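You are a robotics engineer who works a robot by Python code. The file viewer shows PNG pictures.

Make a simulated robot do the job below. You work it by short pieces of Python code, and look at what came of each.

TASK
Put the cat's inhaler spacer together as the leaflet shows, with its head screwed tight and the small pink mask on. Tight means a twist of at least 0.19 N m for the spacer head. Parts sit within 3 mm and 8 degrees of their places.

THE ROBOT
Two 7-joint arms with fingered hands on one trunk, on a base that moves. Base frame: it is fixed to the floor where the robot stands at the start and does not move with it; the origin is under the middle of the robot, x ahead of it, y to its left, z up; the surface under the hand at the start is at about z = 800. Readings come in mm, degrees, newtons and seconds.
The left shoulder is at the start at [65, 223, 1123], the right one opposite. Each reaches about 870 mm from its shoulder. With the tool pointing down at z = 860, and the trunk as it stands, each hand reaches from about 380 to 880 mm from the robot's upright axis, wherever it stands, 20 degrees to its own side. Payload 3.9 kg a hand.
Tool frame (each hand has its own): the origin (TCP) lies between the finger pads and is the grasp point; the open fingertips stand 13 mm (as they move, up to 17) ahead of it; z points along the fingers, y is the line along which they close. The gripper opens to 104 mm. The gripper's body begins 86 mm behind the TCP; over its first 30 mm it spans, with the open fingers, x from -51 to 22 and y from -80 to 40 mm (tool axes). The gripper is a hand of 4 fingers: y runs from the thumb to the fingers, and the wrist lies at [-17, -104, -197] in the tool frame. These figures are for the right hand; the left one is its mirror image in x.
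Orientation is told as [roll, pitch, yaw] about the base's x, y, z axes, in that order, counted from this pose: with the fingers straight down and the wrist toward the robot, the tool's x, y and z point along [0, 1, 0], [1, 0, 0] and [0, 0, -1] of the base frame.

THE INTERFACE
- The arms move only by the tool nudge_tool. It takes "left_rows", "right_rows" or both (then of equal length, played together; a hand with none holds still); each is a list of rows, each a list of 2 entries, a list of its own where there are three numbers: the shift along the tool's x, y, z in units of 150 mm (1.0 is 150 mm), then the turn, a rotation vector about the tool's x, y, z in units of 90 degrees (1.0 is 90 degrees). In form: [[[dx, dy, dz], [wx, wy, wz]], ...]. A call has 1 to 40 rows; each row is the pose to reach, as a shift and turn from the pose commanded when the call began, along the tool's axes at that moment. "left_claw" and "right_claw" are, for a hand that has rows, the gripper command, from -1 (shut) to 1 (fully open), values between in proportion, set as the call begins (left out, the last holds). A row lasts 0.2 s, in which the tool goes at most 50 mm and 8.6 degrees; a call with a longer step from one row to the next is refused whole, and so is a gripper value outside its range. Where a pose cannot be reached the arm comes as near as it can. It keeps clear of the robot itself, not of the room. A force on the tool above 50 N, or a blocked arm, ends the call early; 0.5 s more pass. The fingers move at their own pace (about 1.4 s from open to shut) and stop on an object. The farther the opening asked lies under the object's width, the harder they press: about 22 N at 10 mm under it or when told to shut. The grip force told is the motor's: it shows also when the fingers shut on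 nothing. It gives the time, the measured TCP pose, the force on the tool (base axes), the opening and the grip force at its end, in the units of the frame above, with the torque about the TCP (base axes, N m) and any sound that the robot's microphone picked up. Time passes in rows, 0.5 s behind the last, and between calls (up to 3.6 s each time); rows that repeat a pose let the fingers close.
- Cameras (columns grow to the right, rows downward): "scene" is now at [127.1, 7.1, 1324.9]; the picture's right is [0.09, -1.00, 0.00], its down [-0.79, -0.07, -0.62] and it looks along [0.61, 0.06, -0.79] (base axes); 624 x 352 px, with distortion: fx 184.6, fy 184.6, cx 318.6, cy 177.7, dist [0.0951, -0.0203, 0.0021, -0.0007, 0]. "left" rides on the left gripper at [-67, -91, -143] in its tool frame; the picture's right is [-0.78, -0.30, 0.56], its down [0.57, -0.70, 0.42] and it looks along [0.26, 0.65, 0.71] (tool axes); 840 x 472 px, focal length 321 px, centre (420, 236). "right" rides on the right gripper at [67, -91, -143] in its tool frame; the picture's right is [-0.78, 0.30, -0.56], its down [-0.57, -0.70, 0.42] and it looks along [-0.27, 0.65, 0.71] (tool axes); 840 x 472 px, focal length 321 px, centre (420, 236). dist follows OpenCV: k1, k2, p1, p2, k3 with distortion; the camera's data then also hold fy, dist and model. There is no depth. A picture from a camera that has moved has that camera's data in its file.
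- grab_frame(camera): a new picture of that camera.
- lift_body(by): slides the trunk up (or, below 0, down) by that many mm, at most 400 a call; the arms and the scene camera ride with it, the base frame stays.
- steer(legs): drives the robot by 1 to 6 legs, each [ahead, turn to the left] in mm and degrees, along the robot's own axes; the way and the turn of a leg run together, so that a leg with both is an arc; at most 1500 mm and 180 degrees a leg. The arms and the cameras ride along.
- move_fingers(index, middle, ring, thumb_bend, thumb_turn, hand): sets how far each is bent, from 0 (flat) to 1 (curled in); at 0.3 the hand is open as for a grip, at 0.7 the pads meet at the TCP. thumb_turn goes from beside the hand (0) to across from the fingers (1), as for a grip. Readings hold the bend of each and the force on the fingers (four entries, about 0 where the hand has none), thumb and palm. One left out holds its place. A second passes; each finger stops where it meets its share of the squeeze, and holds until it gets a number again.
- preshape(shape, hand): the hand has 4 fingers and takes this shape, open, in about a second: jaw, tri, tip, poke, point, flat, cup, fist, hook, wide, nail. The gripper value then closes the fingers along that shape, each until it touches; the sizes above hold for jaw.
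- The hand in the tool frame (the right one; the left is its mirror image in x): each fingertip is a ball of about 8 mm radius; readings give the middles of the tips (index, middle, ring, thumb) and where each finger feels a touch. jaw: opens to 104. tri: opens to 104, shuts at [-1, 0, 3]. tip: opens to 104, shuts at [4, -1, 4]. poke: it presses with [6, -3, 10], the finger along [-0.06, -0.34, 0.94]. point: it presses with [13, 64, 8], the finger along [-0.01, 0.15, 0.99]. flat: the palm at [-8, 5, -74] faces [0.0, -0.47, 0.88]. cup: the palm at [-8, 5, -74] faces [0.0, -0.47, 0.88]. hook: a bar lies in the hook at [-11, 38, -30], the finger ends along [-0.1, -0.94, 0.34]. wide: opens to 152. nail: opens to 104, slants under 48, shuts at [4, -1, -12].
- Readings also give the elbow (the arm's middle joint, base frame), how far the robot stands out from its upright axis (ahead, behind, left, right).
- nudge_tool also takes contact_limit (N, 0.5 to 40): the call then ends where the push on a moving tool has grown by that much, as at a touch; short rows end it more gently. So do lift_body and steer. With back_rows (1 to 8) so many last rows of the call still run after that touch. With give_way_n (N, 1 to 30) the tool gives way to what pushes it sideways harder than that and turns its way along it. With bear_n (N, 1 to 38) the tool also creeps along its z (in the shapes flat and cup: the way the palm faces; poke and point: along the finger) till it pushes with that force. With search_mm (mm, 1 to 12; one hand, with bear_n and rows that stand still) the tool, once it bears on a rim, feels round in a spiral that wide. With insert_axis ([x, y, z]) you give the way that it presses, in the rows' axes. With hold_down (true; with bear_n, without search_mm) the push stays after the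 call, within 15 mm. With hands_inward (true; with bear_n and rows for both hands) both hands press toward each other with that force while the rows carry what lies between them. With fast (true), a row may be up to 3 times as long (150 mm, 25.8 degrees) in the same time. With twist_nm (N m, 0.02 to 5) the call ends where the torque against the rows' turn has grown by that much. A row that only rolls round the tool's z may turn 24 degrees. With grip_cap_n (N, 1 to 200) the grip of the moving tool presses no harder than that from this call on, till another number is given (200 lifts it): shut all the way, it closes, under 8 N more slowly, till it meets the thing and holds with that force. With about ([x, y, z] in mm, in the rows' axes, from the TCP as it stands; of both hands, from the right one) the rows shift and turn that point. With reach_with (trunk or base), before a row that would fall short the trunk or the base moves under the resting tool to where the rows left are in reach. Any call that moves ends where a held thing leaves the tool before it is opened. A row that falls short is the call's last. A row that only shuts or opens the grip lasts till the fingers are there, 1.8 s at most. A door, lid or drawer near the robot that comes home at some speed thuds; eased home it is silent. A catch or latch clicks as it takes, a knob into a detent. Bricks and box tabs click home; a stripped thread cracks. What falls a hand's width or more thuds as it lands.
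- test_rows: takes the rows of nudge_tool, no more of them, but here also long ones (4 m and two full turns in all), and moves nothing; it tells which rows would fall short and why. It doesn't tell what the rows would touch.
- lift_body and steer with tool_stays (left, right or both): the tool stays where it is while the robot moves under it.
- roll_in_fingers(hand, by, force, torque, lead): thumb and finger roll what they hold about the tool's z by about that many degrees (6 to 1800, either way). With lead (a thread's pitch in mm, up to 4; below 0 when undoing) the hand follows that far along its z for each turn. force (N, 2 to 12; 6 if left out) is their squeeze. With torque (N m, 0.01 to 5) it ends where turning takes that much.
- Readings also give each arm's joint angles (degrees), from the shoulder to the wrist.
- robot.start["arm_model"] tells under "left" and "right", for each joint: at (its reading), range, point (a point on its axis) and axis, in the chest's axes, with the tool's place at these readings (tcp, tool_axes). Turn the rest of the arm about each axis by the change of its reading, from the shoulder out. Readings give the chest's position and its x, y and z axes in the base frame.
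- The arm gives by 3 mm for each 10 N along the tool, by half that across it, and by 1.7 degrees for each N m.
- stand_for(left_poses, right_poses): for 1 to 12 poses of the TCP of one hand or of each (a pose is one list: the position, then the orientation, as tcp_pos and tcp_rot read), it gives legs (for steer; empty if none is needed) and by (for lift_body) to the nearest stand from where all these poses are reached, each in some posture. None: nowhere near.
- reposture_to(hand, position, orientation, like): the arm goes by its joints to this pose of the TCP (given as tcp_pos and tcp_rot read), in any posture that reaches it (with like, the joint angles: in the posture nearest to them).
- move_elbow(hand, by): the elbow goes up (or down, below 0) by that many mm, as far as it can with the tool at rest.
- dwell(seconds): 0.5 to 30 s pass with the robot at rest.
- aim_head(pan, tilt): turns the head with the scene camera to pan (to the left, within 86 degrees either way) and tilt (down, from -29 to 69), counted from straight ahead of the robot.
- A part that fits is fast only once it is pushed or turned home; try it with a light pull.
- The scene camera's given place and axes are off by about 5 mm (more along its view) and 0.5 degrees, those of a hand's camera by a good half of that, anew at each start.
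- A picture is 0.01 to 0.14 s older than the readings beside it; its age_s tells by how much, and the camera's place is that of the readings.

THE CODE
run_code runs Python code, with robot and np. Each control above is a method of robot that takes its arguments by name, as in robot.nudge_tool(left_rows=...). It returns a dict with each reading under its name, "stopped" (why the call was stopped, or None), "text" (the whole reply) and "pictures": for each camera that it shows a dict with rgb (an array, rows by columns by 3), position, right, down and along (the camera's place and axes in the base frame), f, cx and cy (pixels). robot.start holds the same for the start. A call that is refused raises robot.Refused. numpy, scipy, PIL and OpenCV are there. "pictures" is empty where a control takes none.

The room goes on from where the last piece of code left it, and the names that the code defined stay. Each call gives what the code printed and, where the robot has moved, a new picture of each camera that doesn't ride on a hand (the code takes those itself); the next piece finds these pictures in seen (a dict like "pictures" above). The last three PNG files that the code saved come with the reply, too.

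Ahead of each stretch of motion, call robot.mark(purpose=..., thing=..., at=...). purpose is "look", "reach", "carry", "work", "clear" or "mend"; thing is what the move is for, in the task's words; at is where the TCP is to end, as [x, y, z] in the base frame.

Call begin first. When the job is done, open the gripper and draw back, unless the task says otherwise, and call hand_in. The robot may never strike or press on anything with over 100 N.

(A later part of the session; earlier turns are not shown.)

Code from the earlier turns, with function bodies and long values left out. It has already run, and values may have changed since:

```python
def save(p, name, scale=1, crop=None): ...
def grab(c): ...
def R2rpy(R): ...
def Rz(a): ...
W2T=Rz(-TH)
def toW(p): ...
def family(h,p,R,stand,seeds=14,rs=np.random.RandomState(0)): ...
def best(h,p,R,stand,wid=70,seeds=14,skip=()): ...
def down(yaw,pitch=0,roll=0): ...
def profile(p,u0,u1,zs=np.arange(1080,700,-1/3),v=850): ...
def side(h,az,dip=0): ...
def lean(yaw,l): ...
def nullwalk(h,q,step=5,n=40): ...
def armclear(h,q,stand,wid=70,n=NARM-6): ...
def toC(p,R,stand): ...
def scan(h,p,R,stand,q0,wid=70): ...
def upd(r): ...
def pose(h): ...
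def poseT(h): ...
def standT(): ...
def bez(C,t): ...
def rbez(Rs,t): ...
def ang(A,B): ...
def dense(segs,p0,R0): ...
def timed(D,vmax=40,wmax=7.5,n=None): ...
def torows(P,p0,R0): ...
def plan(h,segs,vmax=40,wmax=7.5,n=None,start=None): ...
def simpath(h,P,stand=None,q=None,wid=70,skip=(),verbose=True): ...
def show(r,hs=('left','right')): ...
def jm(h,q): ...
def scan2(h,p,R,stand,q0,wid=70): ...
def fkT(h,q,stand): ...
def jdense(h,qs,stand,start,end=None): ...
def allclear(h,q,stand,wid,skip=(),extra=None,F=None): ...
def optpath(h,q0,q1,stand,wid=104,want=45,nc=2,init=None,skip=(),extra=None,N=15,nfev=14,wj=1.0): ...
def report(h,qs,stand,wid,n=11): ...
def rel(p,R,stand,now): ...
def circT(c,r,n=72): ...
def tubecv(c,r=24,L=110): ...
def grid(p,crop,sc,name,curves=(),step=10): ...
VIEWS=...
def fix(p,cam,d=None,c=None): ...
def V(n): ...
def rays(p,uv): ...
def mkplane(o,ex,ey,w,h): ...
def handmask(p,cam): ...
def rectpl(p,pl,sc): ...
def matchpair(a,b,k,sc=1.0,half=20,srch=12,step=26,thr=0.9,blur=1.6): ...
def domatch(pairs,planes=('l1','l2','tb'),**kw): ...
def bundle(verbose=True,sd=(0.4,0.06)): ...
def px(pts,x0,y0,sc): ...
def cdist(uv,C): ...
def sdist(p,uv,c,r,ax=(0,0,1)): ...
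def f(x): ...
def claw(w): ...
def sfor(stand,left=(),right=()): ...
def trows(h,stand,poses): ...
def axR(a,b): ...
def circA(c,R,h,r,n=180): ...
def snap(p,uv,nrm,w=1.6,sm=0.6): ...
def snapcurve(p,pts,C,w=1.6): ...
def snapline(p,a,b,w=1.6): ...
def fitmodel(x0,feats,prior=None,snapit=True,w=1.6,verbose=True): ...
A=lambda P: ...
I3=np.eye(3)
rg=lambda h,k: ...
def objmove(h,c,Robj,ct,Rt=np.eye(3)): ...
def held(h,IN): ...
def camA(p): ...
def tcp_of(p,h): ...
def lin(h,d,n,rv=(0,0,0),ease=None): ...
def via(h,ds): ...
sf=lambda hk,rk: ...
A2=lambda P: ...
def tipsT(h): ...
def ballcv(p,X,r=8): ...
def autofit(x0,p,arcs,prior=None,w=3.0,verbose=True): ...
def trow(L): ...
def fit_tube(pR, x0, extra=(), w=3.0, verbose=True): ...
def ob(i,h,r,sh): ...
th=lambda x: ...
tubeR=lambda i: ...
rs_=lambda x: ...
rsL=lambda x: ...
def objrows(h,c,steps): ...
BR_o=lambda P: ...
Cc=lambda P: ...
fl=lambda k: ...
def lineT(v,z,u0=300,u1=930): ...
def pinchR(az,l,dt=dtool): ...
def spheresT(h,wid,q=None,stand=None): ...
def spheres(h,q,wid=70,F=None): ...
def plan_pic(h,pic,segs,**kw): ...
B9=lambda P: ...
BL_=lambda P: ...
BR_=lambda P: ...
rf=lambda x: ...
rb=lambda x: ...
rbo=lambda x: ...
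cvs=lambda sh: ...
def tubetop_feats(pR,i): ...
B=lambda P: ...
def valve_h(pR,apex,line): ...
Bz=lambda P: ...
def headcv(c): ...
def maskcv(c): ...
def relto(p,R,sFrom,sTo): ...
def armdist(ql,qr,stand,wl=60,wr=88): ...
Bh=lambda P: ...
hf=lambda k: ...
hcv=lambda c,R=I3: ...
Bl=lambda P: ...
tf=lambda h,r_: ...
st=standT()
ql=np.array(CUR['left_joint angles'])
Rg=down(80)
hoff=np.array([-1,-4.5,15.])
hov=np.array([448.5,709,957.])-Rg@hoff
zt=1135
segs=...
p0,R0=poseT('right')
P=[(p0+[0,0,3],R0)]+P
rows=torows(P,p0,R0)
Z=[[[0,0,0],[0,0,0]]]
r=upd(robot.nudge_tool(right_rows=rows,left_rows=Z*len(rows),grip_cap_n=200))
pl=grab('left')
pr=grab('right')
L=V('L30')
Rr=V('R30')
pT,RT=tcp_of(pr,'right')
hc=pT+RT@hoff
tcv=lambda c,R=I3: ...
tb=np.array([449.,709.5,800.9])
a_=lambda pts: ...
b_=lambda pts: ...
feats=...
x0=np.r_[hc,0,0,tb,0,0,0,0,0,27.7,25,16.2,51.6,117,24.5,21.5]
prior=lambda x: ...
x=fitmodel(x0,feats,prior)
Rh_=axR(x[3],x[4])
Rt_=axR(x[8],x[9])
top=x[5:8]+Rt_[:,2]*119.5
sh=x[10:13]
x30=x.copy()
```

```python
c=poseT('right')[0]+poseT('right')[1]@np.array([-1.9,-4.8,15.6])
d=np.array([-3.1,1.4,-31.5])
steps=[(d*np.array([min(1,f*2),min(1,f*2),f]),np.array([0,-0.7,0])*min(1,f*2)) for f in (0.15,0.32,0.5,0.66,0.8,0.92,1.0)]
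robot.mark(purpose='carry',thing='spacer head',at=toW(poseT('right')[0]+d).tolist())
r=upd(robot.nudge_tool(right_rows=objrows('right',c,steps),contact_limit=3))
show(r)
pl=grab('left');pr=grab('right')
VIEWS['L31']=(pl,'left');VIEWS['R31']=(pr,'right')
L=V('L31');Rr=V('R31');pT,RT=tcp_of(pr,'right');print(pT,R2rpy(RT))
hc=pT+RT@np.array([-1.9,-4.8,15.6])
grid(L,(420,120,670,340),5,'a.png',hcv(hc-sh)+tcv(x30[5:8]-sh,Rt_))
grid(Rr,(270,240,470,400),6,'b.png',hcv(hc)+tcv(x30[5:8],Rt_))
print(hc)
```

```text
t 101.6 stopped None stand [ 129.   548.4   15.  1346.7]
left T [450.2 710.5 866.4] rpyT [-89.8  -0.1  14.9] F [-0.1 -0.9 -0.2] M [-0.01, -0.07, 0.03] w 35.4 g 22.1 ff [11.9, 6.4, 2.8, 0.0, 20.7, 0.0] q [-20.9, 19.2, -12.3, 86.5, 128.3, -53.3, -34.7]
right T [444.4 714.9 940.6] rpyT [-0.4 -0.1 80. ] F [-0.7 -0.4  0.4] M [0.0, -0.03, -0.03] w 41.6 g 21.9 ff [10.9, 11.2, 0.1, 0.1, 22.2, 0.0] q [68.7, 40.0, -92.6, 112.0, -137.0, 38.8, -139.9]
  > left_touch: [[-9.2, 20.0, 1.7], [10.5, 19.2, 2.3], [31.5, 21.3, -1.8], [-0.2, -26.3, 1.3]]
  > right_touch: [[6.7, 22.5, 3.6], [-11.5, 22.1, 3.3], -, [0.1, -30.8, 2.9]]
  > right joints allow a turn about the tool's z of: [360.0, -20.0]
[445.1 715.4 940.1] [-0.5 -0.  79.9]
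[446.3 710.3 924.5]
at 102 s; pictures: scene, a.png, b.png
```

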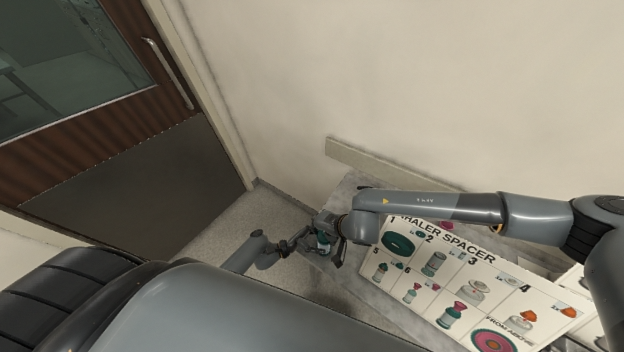

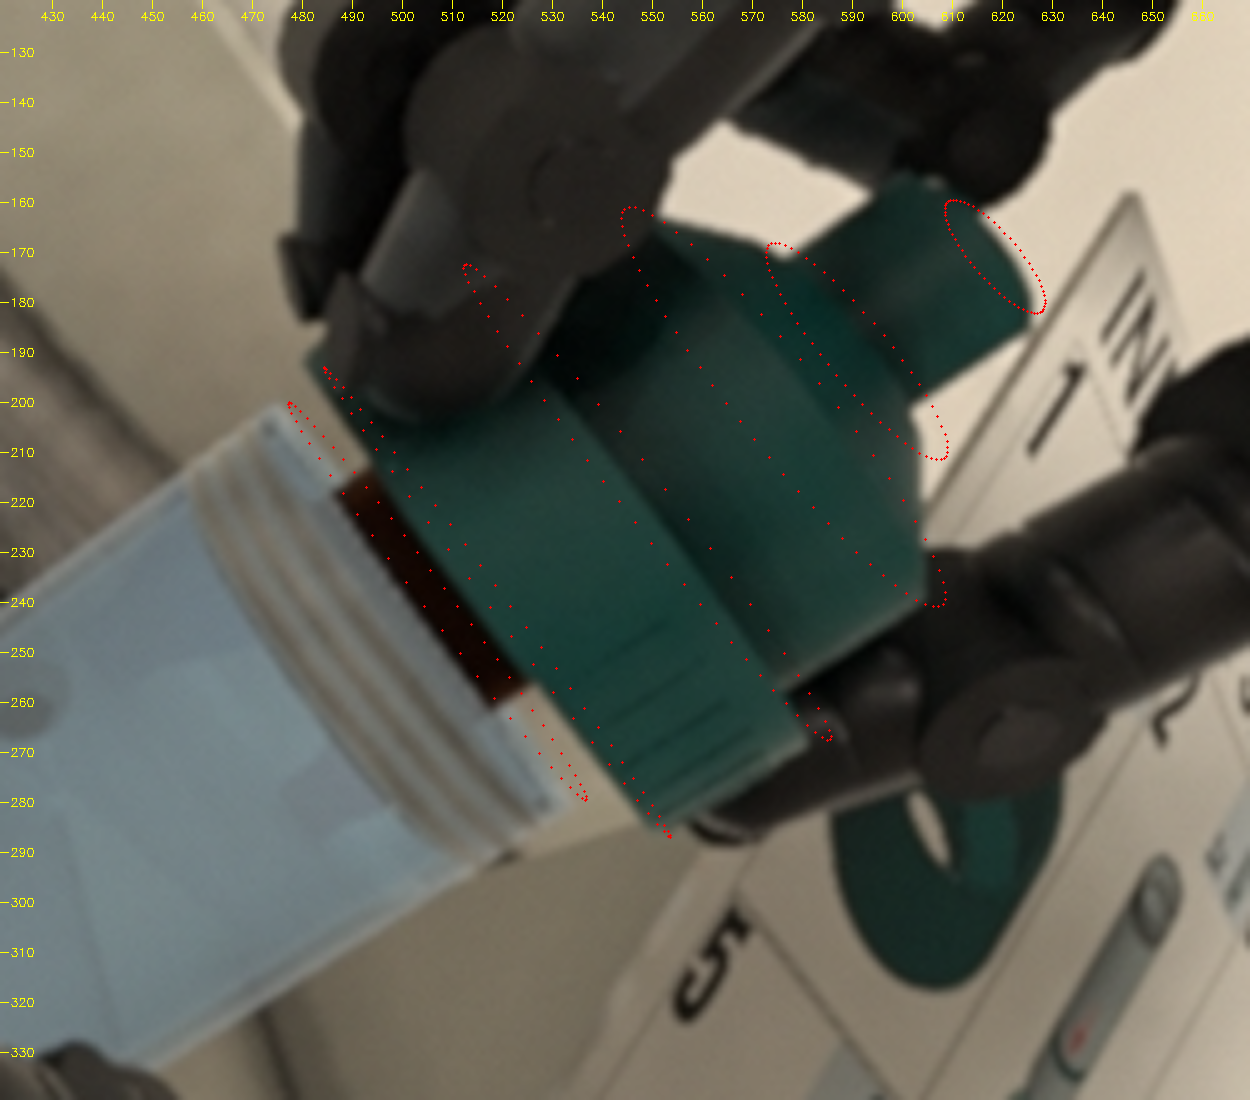

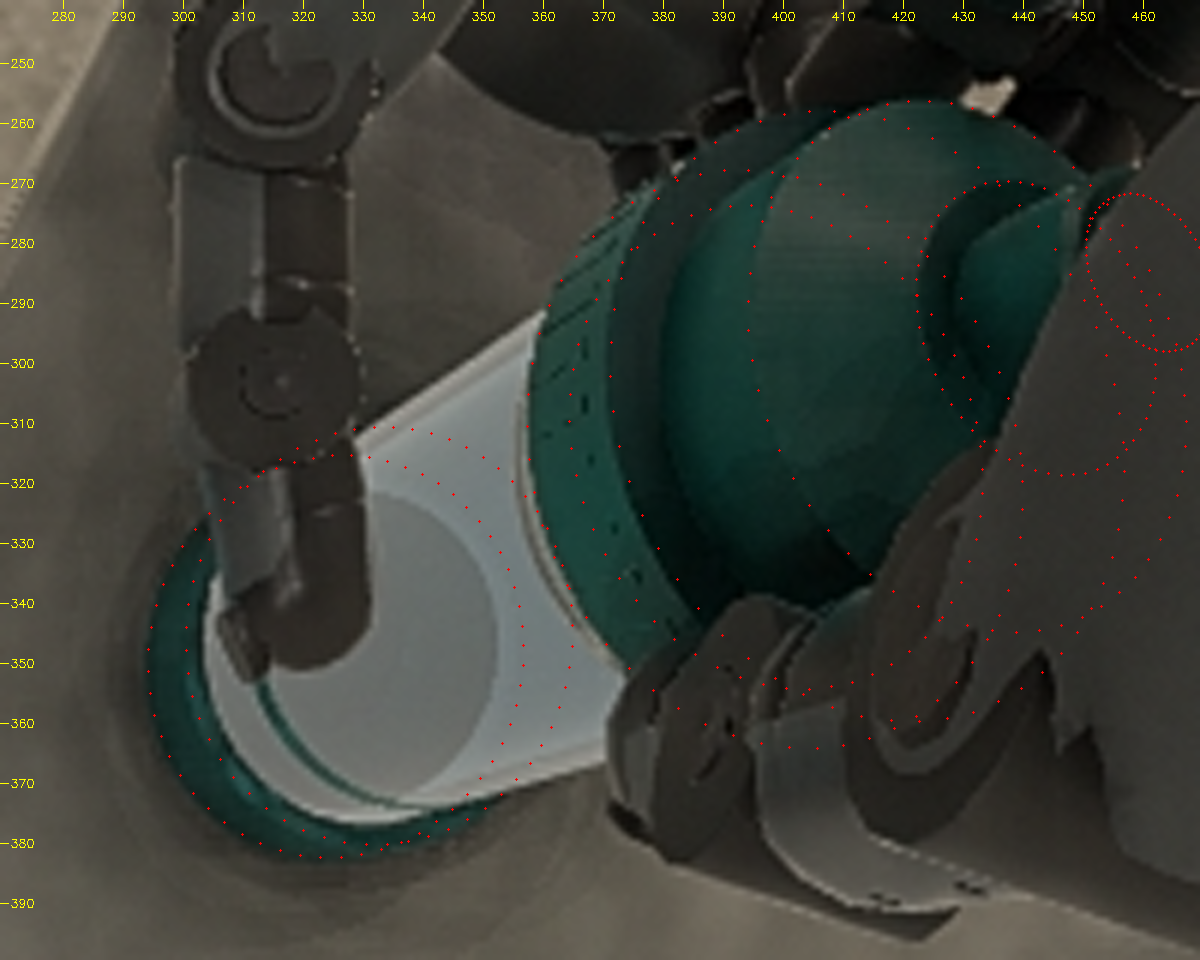

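```python
a_=lambda pts:px(pts,420,120,5)
feats=[
(L,'c',a_([(308,368),(335,410),(368,458),(545,690),(590,750),(640,818)]),ob(0,0,lambda x:x[13],1),1),
(L,'s',a_([(660,830),(800,750)]),ob(0,8,lambda x:x[13],1),1),
(L,'s',a_([(308,358),(322,347)]),ob(0,1,lambda x:x[13],1),0.4),
(L,'s',a_([(790,685),(915,607)]),ob(0,22,lambda x:x[14],1),0.5),
(L,'s',a_([(918,400),(1020,335)]),ob(0,45,lambda x:x[16],1),1),
(L,'s',a_([(795,253),(865,200)]),ob(0,45,lambda x:x[16],1),1),
(L,'s',a_([(5,588),(170,478)]),ob(5,90,lambda x:x[18],1),1),
(L,'s',a_([(165,1060),(450,885)]),ob(5,90,lambda x:x[18],1),1),
(L,'c',a_([(285,412),(310,450),(330,482),(505,712),(535,755),(560,795)]),ob(5,lambda x:x[17],lambda x:x[18],1),0.7),
(Rr,'c',b_([(590,235),(555,285),(532,350),(526,420),(535,490),(560,565),(595,625),(620,655)]),ob(0,0,lambda x:x[13],0),1),
(Rr,'c',b_([(770,115),(700,150),(650,200),(618,270),(608,350),(615,440),(640,520),(675,590)]),ob(0,lambda x:x[15],lambda x:x[13],0),1),
(Rr,'c',b_([(870,102),(920,100),(980,112),(1040,140),(800,140),(770,200),(755,280),(760,360),(780,450),(820,530)]),ob(0,30.6,lambda x:x[14],0),0.7),
(Rr,'c',b_([(1030,180),(980,188),(940,220),(920,280),(930,345),(965,410)]),ob(0,38.7,12.4,0),0.7),
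(Rr,'s',b_([(362,433),(535,315)]),ob(5,60,lambda x:x[19],0),1),
(Rr,'s',b_([(490,797),(603,762)]),ob(5,60,lambda x:x[19],0),1),
(Rr,'c',b_([(195,530),(160,590),(148,660),(165,740),(210,810),(275,850),(340,860),(420,842)]),ob(5,0,27.4,0),1),
]
x0=np.r_[hc,0,0.5,x30[5:13],28,23,15.4,9.3,118.3,23.9,23.9]
prior=lambda x:np.r_[(x[7]-800.9)/1,x[8:10]/1.0,(x[10:13]-x30[10:13])/2,(x[13]-28)/0.4,(x[14]-23)/0.4,(x[15]-15.6)/0.5,(x[16]-9.1)/0.5,(x[17]-118.5)/2,(x[18]-23.9)/0.3,(x[19]-23.9)/0.3]
x=fitmodel(x0,feats,prior)
Rh_=axR(x[3],x[4]);Rt_=axR(x[8],x[9]);top=x[5:8]+Rt_[:,2]*x[17]
print('head',x[:3],'tube top',top,'diff',top-x[:3],'head in tool',RT.T@(x[:3]-pT),RT.T@Rh_[:,2]*57.3)
sh=x[10:13];x31=x.copy()
grid(L,(420,120,670,340),5,'a.png',hcv(x[:3]-sh,Rh_)+[circA(x[5:8]-sh,Rt_,h,x[18],60) for h in (80,x[17])])
```

```text
x [446.44, 710.35, 924.52, -0.25, 0.29, 446.84, 711.35, 800.4, -0.42, 0.36, 2.69, -1.02, -0.33, 28.04, 23.1, 15.31, 8.58, 117.36, 23.89, 24.12] +- [0.29, 0.26, 0.42, 0.24, 0.26, 0.24, 0.19, 0.93, 0.15, 0.15, 0.45, 0.71, 0.42, 0.15, 0.11, 0.18, 0.06, 0.75, 0.12, 0.08]
  res [(32, 0.05, 0.43), (11, -0.14, 0.63), (2, -0.67, 0.18), (12, 0.07, 0.06), (10, -0.02, 0.02), (8, 0.02, 0.04), (11, 0.01, 0.13), (27, -0.01, 0.08), (22, 0.02, 0.36), (22, -0.11, 0.23), (26, 0.14, 0.28), (48, -0.04, 0.35), (35, 0.02, 0.25), (14, 0.02, 0.1), (8, -0.01, 0.05), (39, 0.12, 0.36)]
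head [446.4 710.3 924.5] tube top [447.6 712.2 917.8] diff [ 1.1  1.9 -6.8] head in tool [-2.1 -4.7 15.6] [ -0.7   0.3 -57.3]
at 102 s; pictures: a.png
```

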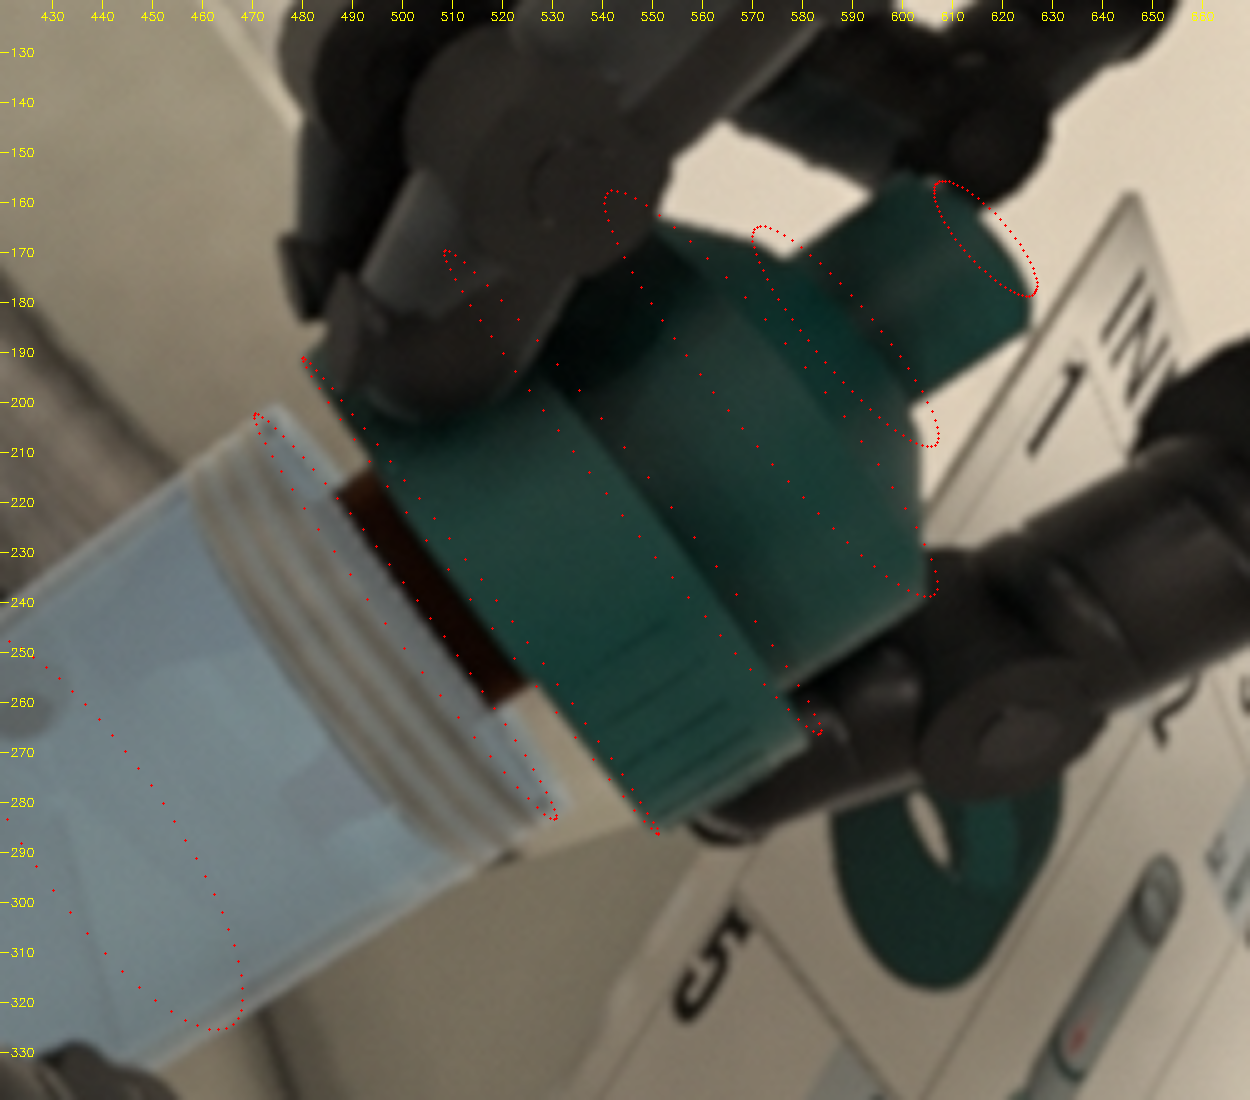

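```python
ds=[(1.4,2.2,-0.5),(1.4,2.2,-2.5)]+[(1.4,2.2,-z) for z in np.arange(4,17.1,1.3)]
robot.mark(purpose='carry',thing='spacer head',at=toW(poseT('right')[0]+[1.4,2.2,-10]).tolist())
r=upd(robot.nudge_tool(right_rows=via('right',ds),contact_limit=3))
show(r)
pl=grab('left');pr=grab('right')
VIEWS['L32']=(pl,'left');VIEWS['R32']=(pr,'right')
L=V('L32');Rr=V('R32');pT,RT=tcp_of(pr,'right');print(pT,R2rpy(RT))
hoff=np.array([-2.0,-4.7,15.6]);hc=pT+RT@hoff
grid(L,(420,120,670,340),5,'a.png')
grid(Rr,(270,240,470,400),6,'b.png',hcv(hc)+tcv(x31[5:8],Rt_))
print(hc)
```

```text
t 103.5 stopped stopped in row 7 (right hand): the force on the tool changed by as much as was asked; the commanded pose now lies on the row's line, as far along as the tool got stand [ 128.9  548.4   15.  1346.7]
left T [450.1 710.7 866.5] rpyT [-89.8  -0.1  14.9] F [-1.1  0.6  0. ] M [0.0, 0.0, -0.01] w 35.4 g 22.0 ff [12.6, 6.4, 2.3, 0.0, 21.7, 0.0] q [-20.9, 19.2, -12.3, 86.6, 128.3, -53.3, -34.7]
right T [446.  718.5 933.8] rpyT [-0.4 -0.1 79.9] F [ 0.8 -0.8  0.4] M [0.01, 0.02, 0.01] w 41.7 g 21.9 ff [10.7, 11.7, 0.1, 0.0, 22.8, 0.1] q [68.4, 39.1, -92.9, 110.7, -137.3, 38.2, -140.1]
  > left_touch: [[-8.9, 19.7, 3.2], [11.3, 19.9, 1.6], [31.4, 21.0, -1.0], [0.3, -24.7, 1.0]]
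  > right_touch: [[6.8, 21.1, 3.4], [-11.0, 22.4, 3.9], -, [-1.0, -30.2, 2.8]]
  > right joints allow a turn about the tool's z of: [360.0, -20.0]
  > stopped in row 7 (right hand): the force on the tool changed by as much as was asked; the commanded pose now lies on the row's line, as far along as the tool got
[446.3 719.9 933.7] [-0.4 -0.  79.8]
[447.5 714.9 918.1]
at 104 s; pictures: scene, a.png, b.png
```

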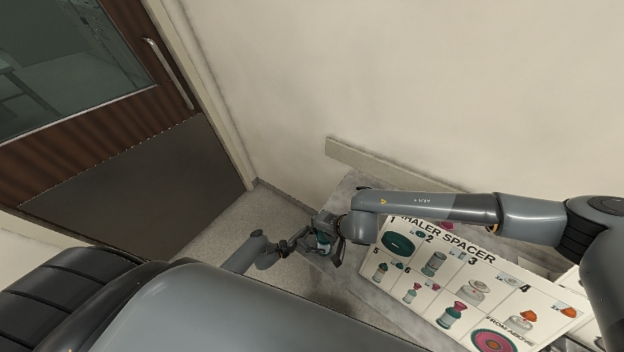

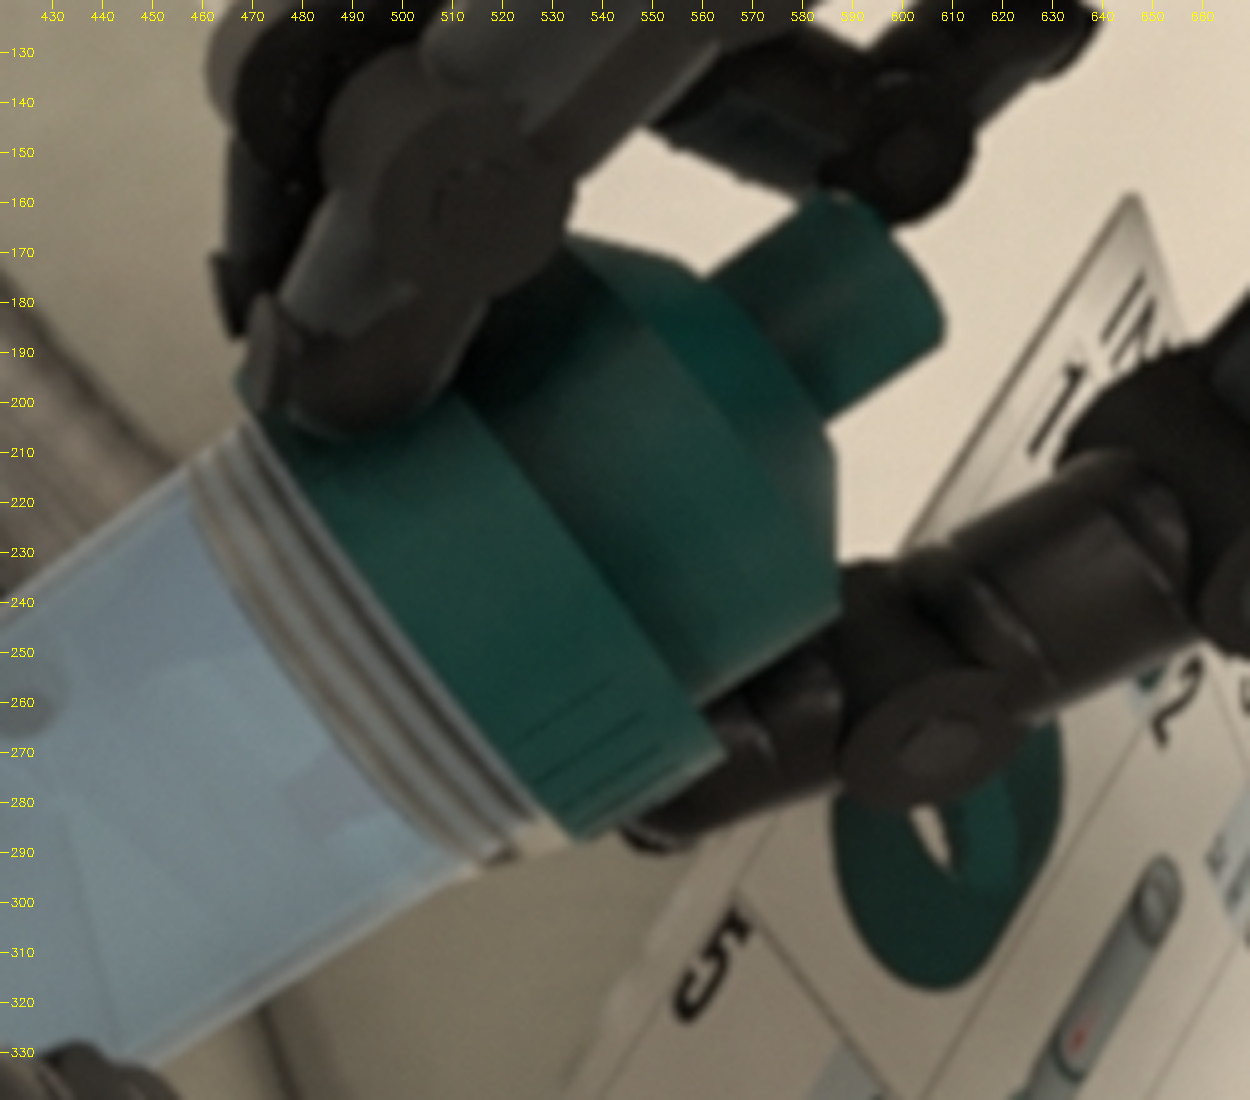

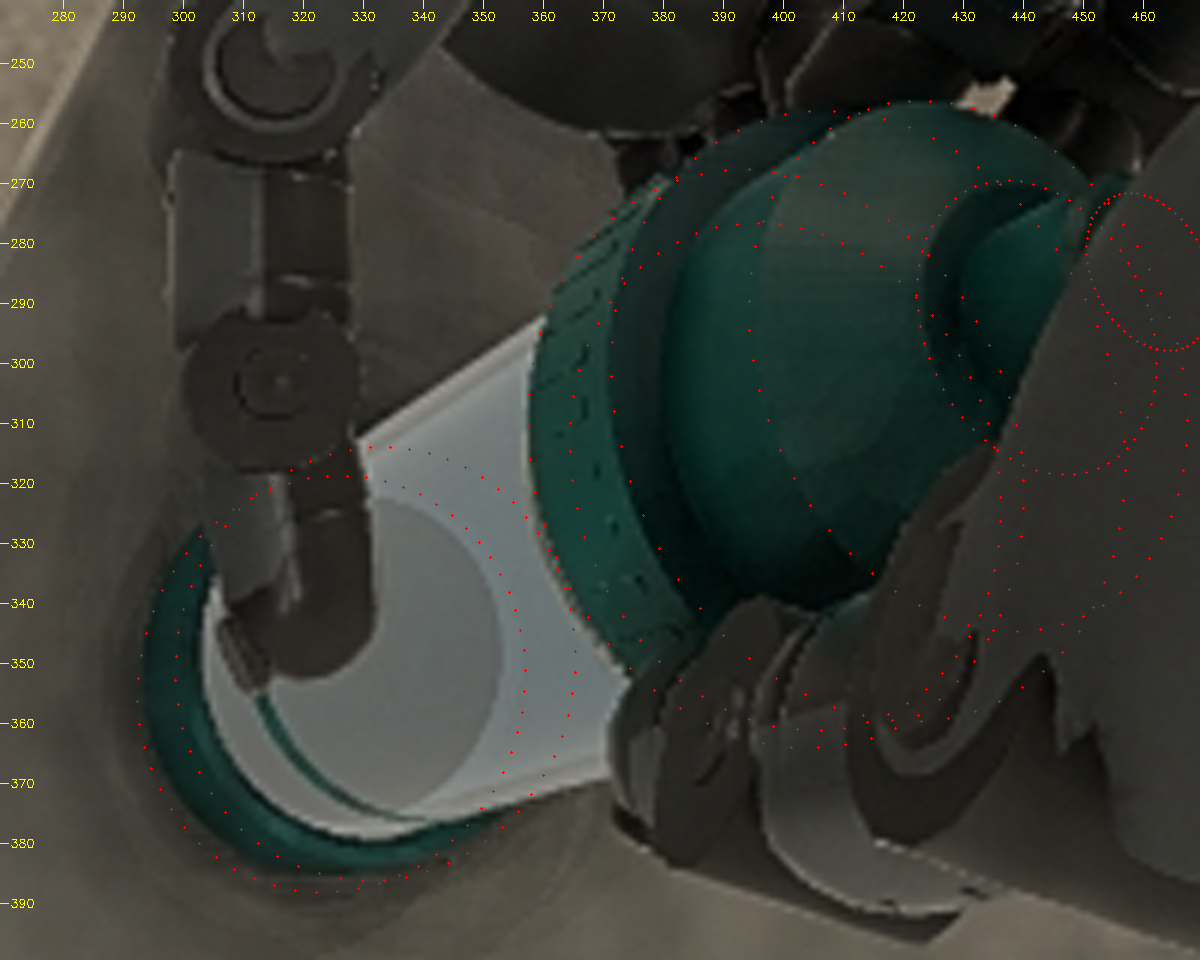

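```python
ds=[(-0.5,-0.9,0)]*6
robot.mark(purpose='work',thing='spacer head',at=toW(poseT('right')[0]+[-0.5,-0.9,-3]).tolist())
r=upd(robot.nudge_tool(right_rows=via('right',ds),bear_n=4))
show(r);print(np.round(W2T@np.array(r['right_mean force']),1),np.round(W2T@np.array(r['left_mean force']),1))
pl=grab('left');pr=grab('right')
VIEWS['L33']=(pl,'left');VIEWS['R33']=(pr,'right')
L=V('L33');Rr=V('R33');pT,RT=tcp_of(pr,'right');print(pT,R2rpy(RT))
hc=pT+RT@hoff
grid(L,(420,120,670,340),5,'a.png')
grid(Rr,(270,240,470,400),6,'b.png',hcv(hc)+tcv(x31[5:8],Rt_))
print(hc)
```

```text
t 105.0 stopped None stand [ 128.   548.    15.  1346.6]
left T [450.  711.6 866.5] rpyT [-89.8  -0.2  14.9] F [ 0.5  0.3 -0.6] M [0.01, -0.02, 0.0] w 35.4 g 21.6 ff [12.4, 6.6, 2.6, 0.0, 22.0, 0.0] q [-20.9, 19.2, -12.3, 86.5, 128.3, -53.3, -34.8]
right T [445.7 718.  927.9] rpyT [-0.4 -0.1 80. ] F [ 0.2 -0.7  4.6] M [-0.1, 0.03, -0.03] w 42.1 g 22.0 ff [10.6, 11.5, 0.0, 0.0, 23.6, 0.0] q [67.7, 38.6, -93.2, 109.9, -138.1, 37.8, -140.0]
  > left_touch: [[-9.7, 20.5, 3.0], [11.0, 19.8, 1.4], [32.1, 20.6, -0.5], [0.1, -25.0, 0.9]]
  > right_touch: [[7.9, 20.8, 4.2], [-11.2, 21.7, 3.3], -, [-1.2, -31.6, 2.8]]
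  > right joints allow a turn about the tool's z of: [360.0, -20.0]
[-0.1 -0.6  1.1] [-0.3  0.4  0.5]
[446.9 717.9 926.7] [-0.5 -0.1 79.9]
[448.1 712.9 911.1]
at 105 s; pictures: scene, a.png, b.png
```

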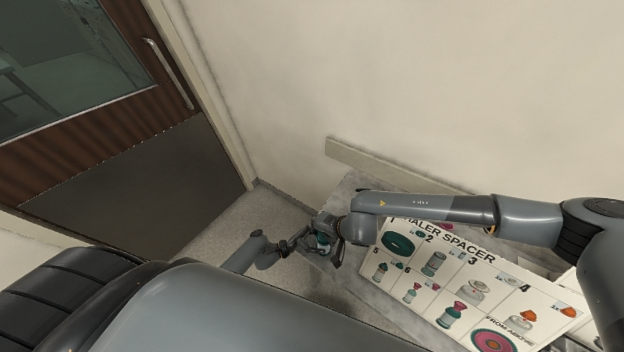

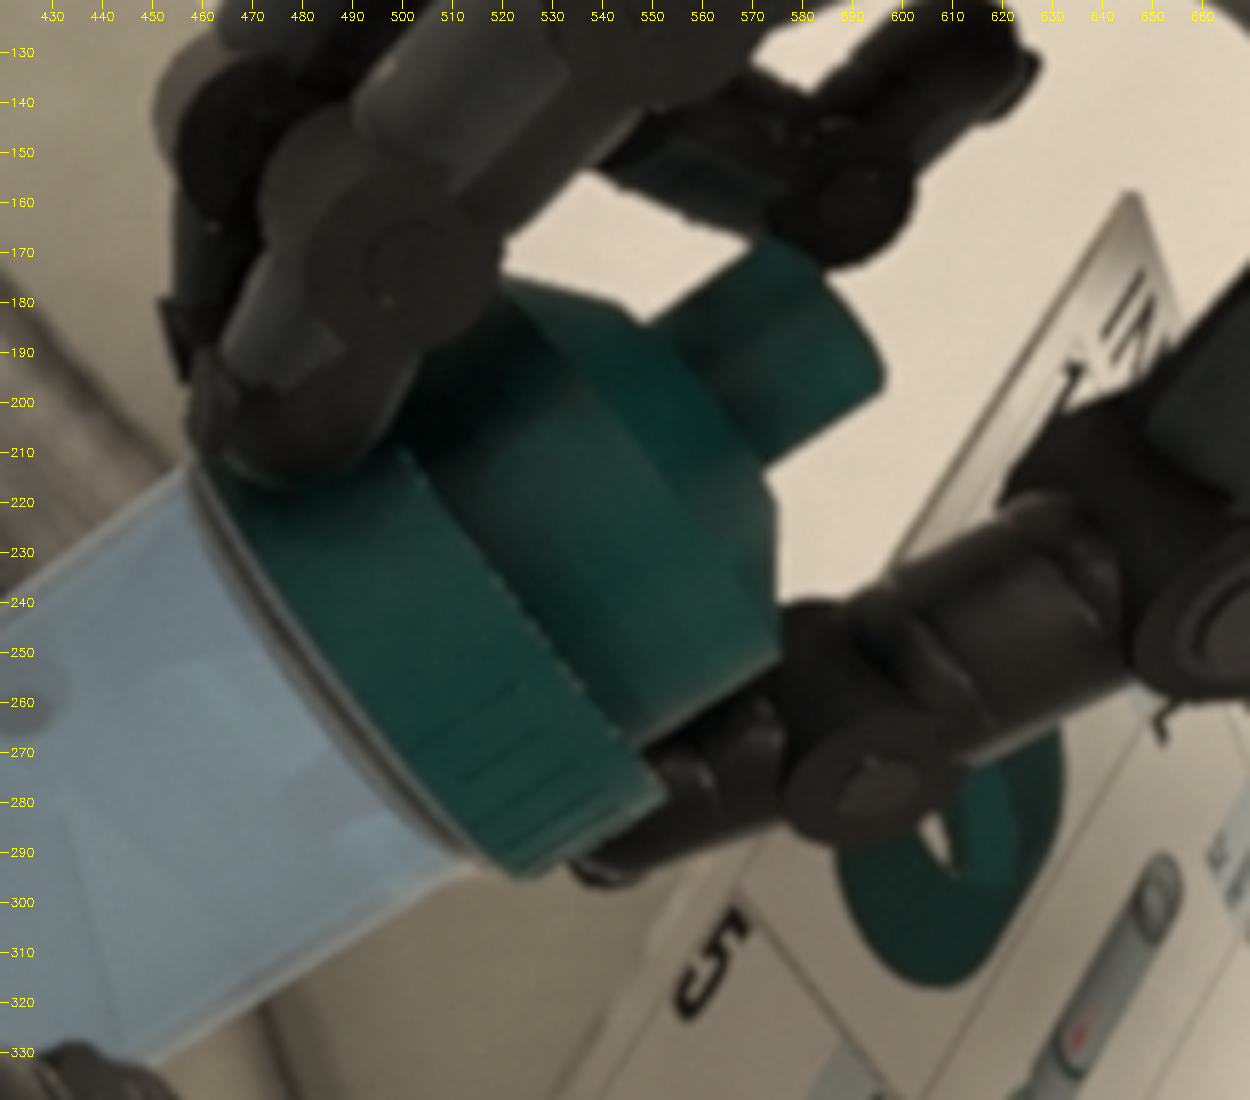

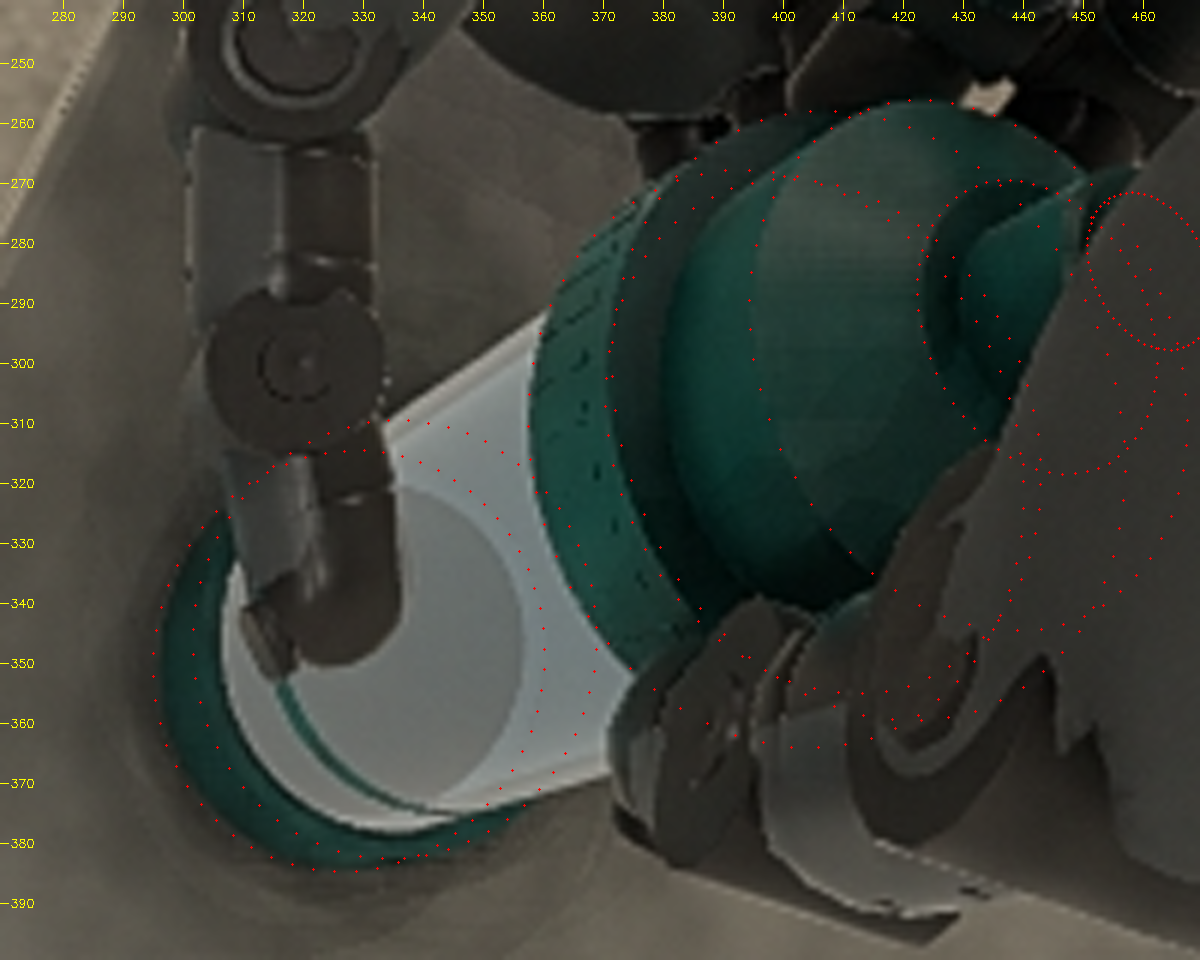

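```python
def stroke(deg,step=7.5,c=None,dz=0,ease=True):
    p,R=poseT('right');c=p+R@hoff if c is None else c
    n=int(np.ceil(abs(deg)/step+ (0.9 if ease else 0)))
    w=np.ones(n)
    if ease and n>2: w[0]=0.5;w[-1]=0.6
    f=np.cumsum(w)/w.sum()
    P=[(c+[0,0,dz*t]+Rz(-deg*t)@(p-c),Rz(-deg*t)@R) for t in f]
    return P,torows(P,p,R)
P,rows=stroke(120)
Q=simpath('right',P,wid=55,skip=('tube',),verbose=1)
print([round(armdist(ql,q,st,48,55)) for q in Q])
print(robot.test_rows(right_rows=rows)['text'])
```

```text
0 [446. 718. 928.] [  66   38  -91  111 -142   41 -136]  [('self', 78), ('leaf1', 92)]
1 [447. 718. 928.] [  62   38  -88  113 -147   49 -128]  [('self', 73), ('leaf1', 98)]
2 [447. 718. 928.] [  59   37  -86  114 -152   55 -121]  [('self', 69), ('leaf1', 98)]
3 [448. 718. 928.] [  56   35  -84  115 -156   62 -115]  [('self', 68), ('leaf1', 93)]
4 [449. 718. 928.] [  54   33  -83  115 -159   69 -109]  [('self', 69), ('leaf1', 90)]
5 [449. 718. 928.] [  61   30  -88  114 -158   74  -96]  [('self', 72), ('leaf1', 101)]
6 [450. 717. 928.] [  59   28  -87  114 -160   80  -91]  [('self', 65), ('leaf1', 98)]
7 [450. 717. 928.] [  57   25  -85  112 -161   86  -87]  [('self', 60), ('leaf1', 96)]
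8 [451. 716. 928.] [  57   23  -85  110 -160   91  -81]  [('self', 57), ('leaf1', 95)]
9 [451. 716. 928.] [  55   20  -84  108 -161   97  -76]  [('self', 56), ('leaf1', 93)]
10 [452. 715. 928.] [  54   18  -82  106 -161  101  -72]  [('self', 57), ('leaf1', 92)]
11 [452. 715. 928.] [  53   15  -81  103 -161  106  -67]  [('self', 59), ('leaf1', 90)]
12 [452. 714. 928.] [  51   13  -79  101 -161  110  -63]  [('self', 64), ('leaf1', 89)]
13 [452. 713. 928.] [  61   11  -85   96 -148  109  -50]  [('self', 70), ('leaf1', 100)]
14 [452. 713. 928.] [  65    9  -88   91 -140  108  -41]  [('self', 80), ('leaf1', 106)]
15 [452. 712. 928.] [  64    7  -86   88 -139  111  -36]  [('self', 91), ('leaf1', 102)]
16 [452. 712. 928.] [  65    6  -86   86 -135  111  -32]  [('self', 98), ('leaf1', 104)]
[29, 28, 28, 29, 30, 30, 30, 30, 31, 31, 31, 32, 33, 33, 34, 35, 36]
every row is in reach
right fingertips at the last pose, as now bent (base frame): [[664.0, 528.0, 922.0], [648.0, 516.0, 922.0], [615.0, 533.0, 990.0], [622.0, 576.0, 922.0]]
at 105 s; pictures: scene
```

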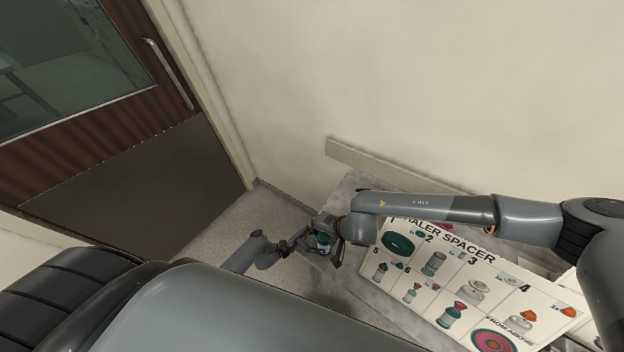

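```python
P,rows=stroke(115,step=7)
robot.mark(purpose='work',thing='spacer head',at=toW(P[-1][0]).tolist())
r=upd(robot.nudge_tool(right_rows=rows,bear_n=3,twist_nm=0.15,grip_cap_n=10))
show(r)
def look(n):
    global L,Rr,pT,RT,hc
    pl=grab('left');pr=grab('right')
    VIEWS['L%d'%n]=(pl,'left');VIEWS['R%d'%n]=(pr,'right')
    L=V('L%d'%n);Rr=V('R%d'%n);pT,RT=tcp_of(pr,'right');hc=pT+RT@hoff;print('pic tcp',pT,R2rpy(RT),'head',hc)
    grid(L,(400,120,650,340),5,'a.png')
    grid(Rr,(270,240,470,400),6,'b.png',hcv(hc))
look(34)
```

```text
t 109.0 stopped None stand [ 128.2  547.9   15.  1346.5]
left T [449.1 710.4 866.1] rpyT [-89.8  -0.1  14.9] F [-0.1 -1.3 -0.3] M [0.02, -0.05, -0.01] w 34.9 g 21.8 ff [12.0, 6.6, 2.5, 0.0, 21.7, 0.0] q [-20.9, 19.2, -12.4, 86.6, 128.3, -53.3, -34.7]
right T [452.8 711.5 926.8] rpyT [  0.   -0.2 -34.9] F [0.7 0.9 3. ] M [0.06, 0.01, 0.03] w 44.5 g 10.0 ff [5.0, 5.9, 0.0, 0.0, 11.4, 0.0] q [54.2, 7.7, -79.0, 90.8, -151.7, 116.3, -43.8]
  > left_touch: [[-9.1, 19.7, 3.1], [11.0, 20.2, 2.5], [32.3, 21.7, -2.3], [0.2, -25.2, 0.8]]
  > right_touch: [[7.1, 21.1, 3.6], [-11.9, 21.7, 3.9], -, [0.1, -32.2, 3.1]]
  > right joints allow a turn about the tool's z of: [260.0, -190.0]
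pic tcp [452.5 711.1 925.2] [ -0.1  -0.3 -35. ] head [447.5 712.1 909.6]
at 109 s; pictures: scene, a.png, b.png
```

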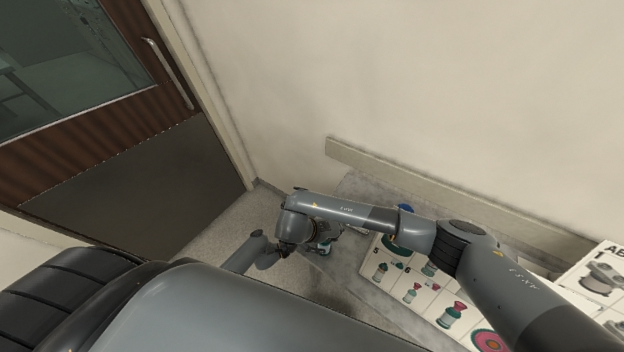

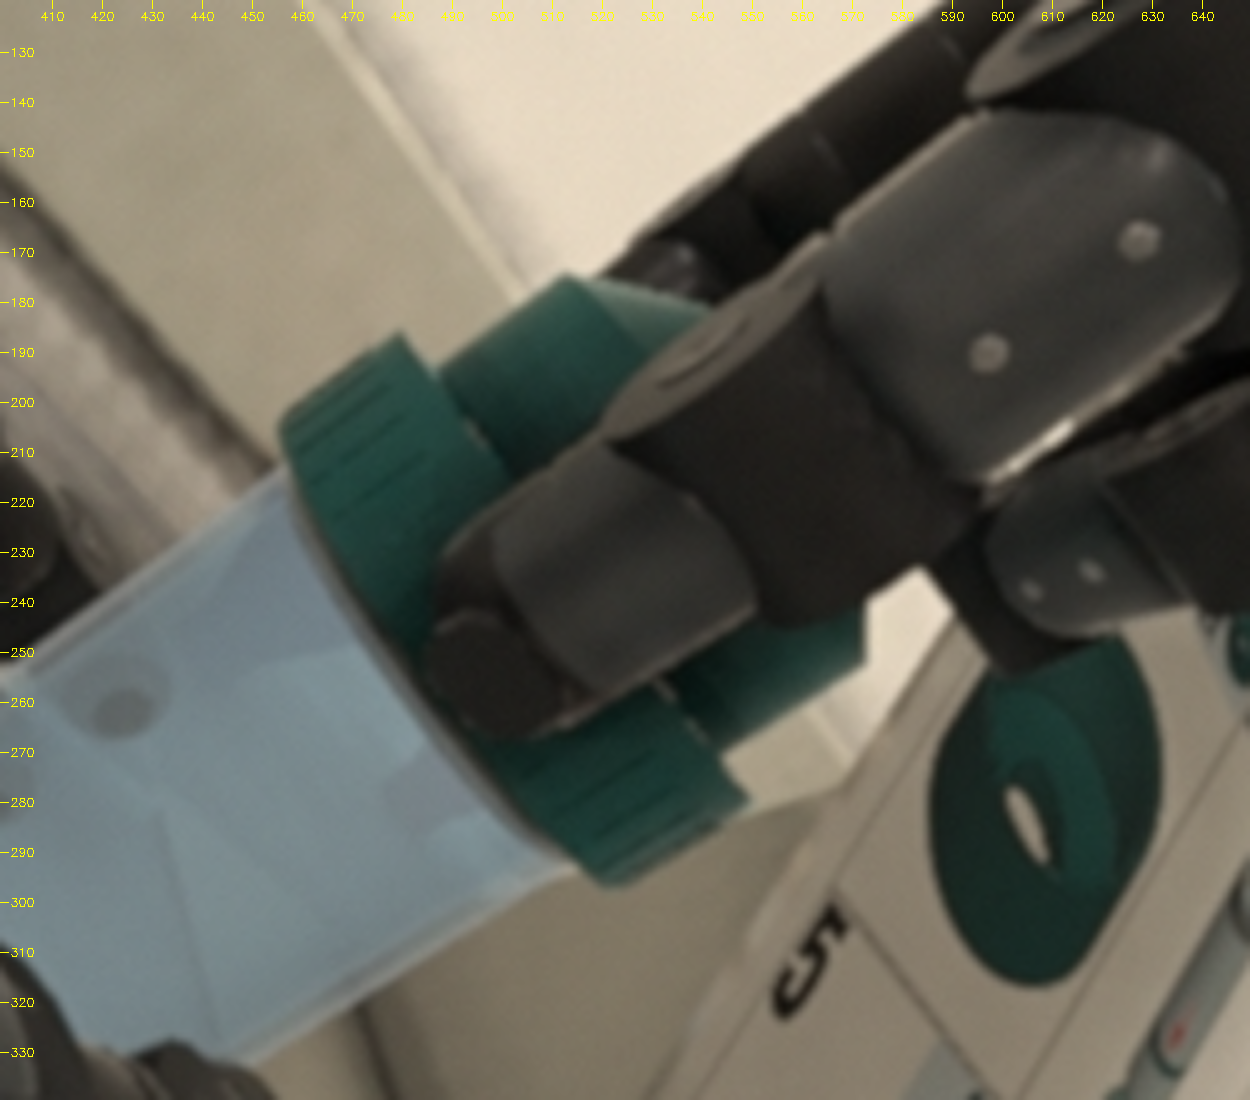

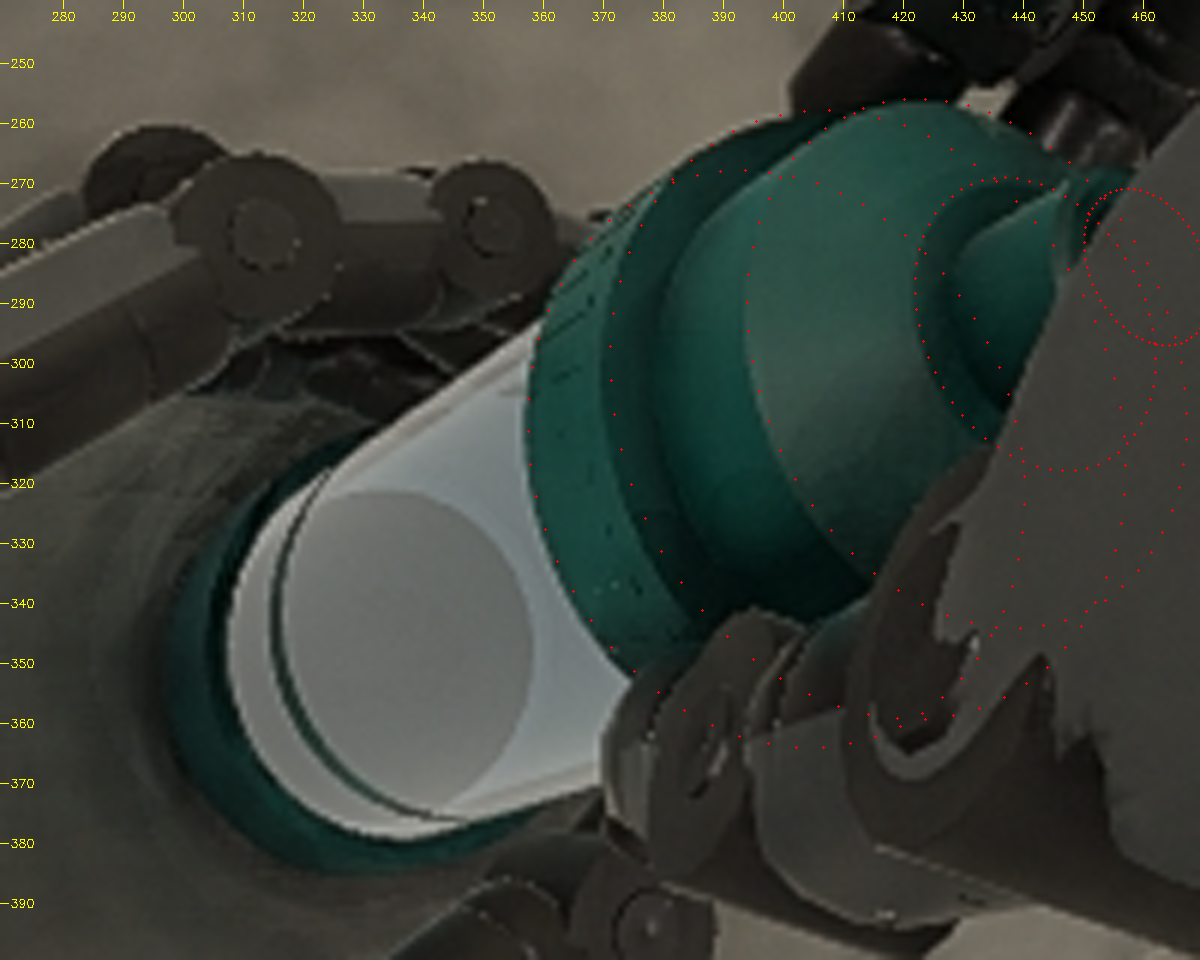

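```python
def backswing(deg,step=12):
    n=int(np.ceil(deg/step+0.9));w=np.ones(n);w[0]=0.5;w[-1]=0.6;f=np.cumsum(w)/w.sum()
    return [[[0,0,0],[0,0,0]]]+[[[0,0,0],[0,0,-deg*t/90]] for t in f]
p,R=poseT('right');P,_=stroke(-115)
Q=simpath('right',P,wid=78,skip=('tube',),verbose=4);print(min(armdist(ql,q,st,48,78) for q in Q))
robot.mark(purpose='work',thing='spacer head',at=toW(P[-1][0]).tolist())
r=upd(robot.nudge_tool(right_rows=backswing(115),right_claw=claw(78),about=[hoff[0],hoff[1],0]))
show(r)
look(35)
```

```text
0 [453. 712. 927.] [  61    8  -84   91 -144  112  -41]  [('self', 83), ('leaf1', 98)]
4 [453. 714. 927.] [  67   15  -91  102 -148   98  -57]  [('self', 58), ('leaf1', 112)]
8 [451. 716. 927.] [  74   23  -97  111 -151   79  -73]  [('self', 61), ('tray', 120)]
12 [449. 717. 927.] [  81   30 -103  114 -152   55  -91]  [('self', 69), ('leaf1', 121)]
16 [447. 717. 927.] [  90   30 -112  110 -147   29 -109]  [('self', 82), ('leaf1', 109)]
23.8876057238784
t 113.0 stopped None stand [ 128.4  548.4   15.  1346.9]
left T [449.4 710.9 866.1] rpyT [-89.8   0.   14.9] F [ 0.4  0.2 -0.1] M [-0.05, -0.07, -0.03] w 34.9 g 22.1 ff [11.5, 6.4, 3.3, 0.0, 21.2, 0.0] q [-20.9, 19.1, -12.3, 86.4, 128.3, -53.4, -34.8]
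right T [446.2 715.9 926.4] rpyT [-0.2  0.5 80. ] F [0.5 0.1 0. ] M [0.01, 0.0, 0.0] w 79.9 g 0.1 ff [0.1, 0.0, 0.1, 0.0, 0.1, 0.0] q [91.5, 29.3, -112.5, 110.1, -146.2, 28.9, -107.5]
  > left_touch: [[-8.7, 19.2, 3.0], [10.9, 19.8, 3.5], [32.2, 21.5, -2.4], [-0.2, -25.2, 1.4]]
  > right joints allow a turn about the tool's z of: [360.0, -80.0]
pic tcp [446.3 718.6 925. ] [-0.2  0.4 79.9] head [447.5 713.5 909.5]
at 113 s; pictures: scene, a.png, b.png
```

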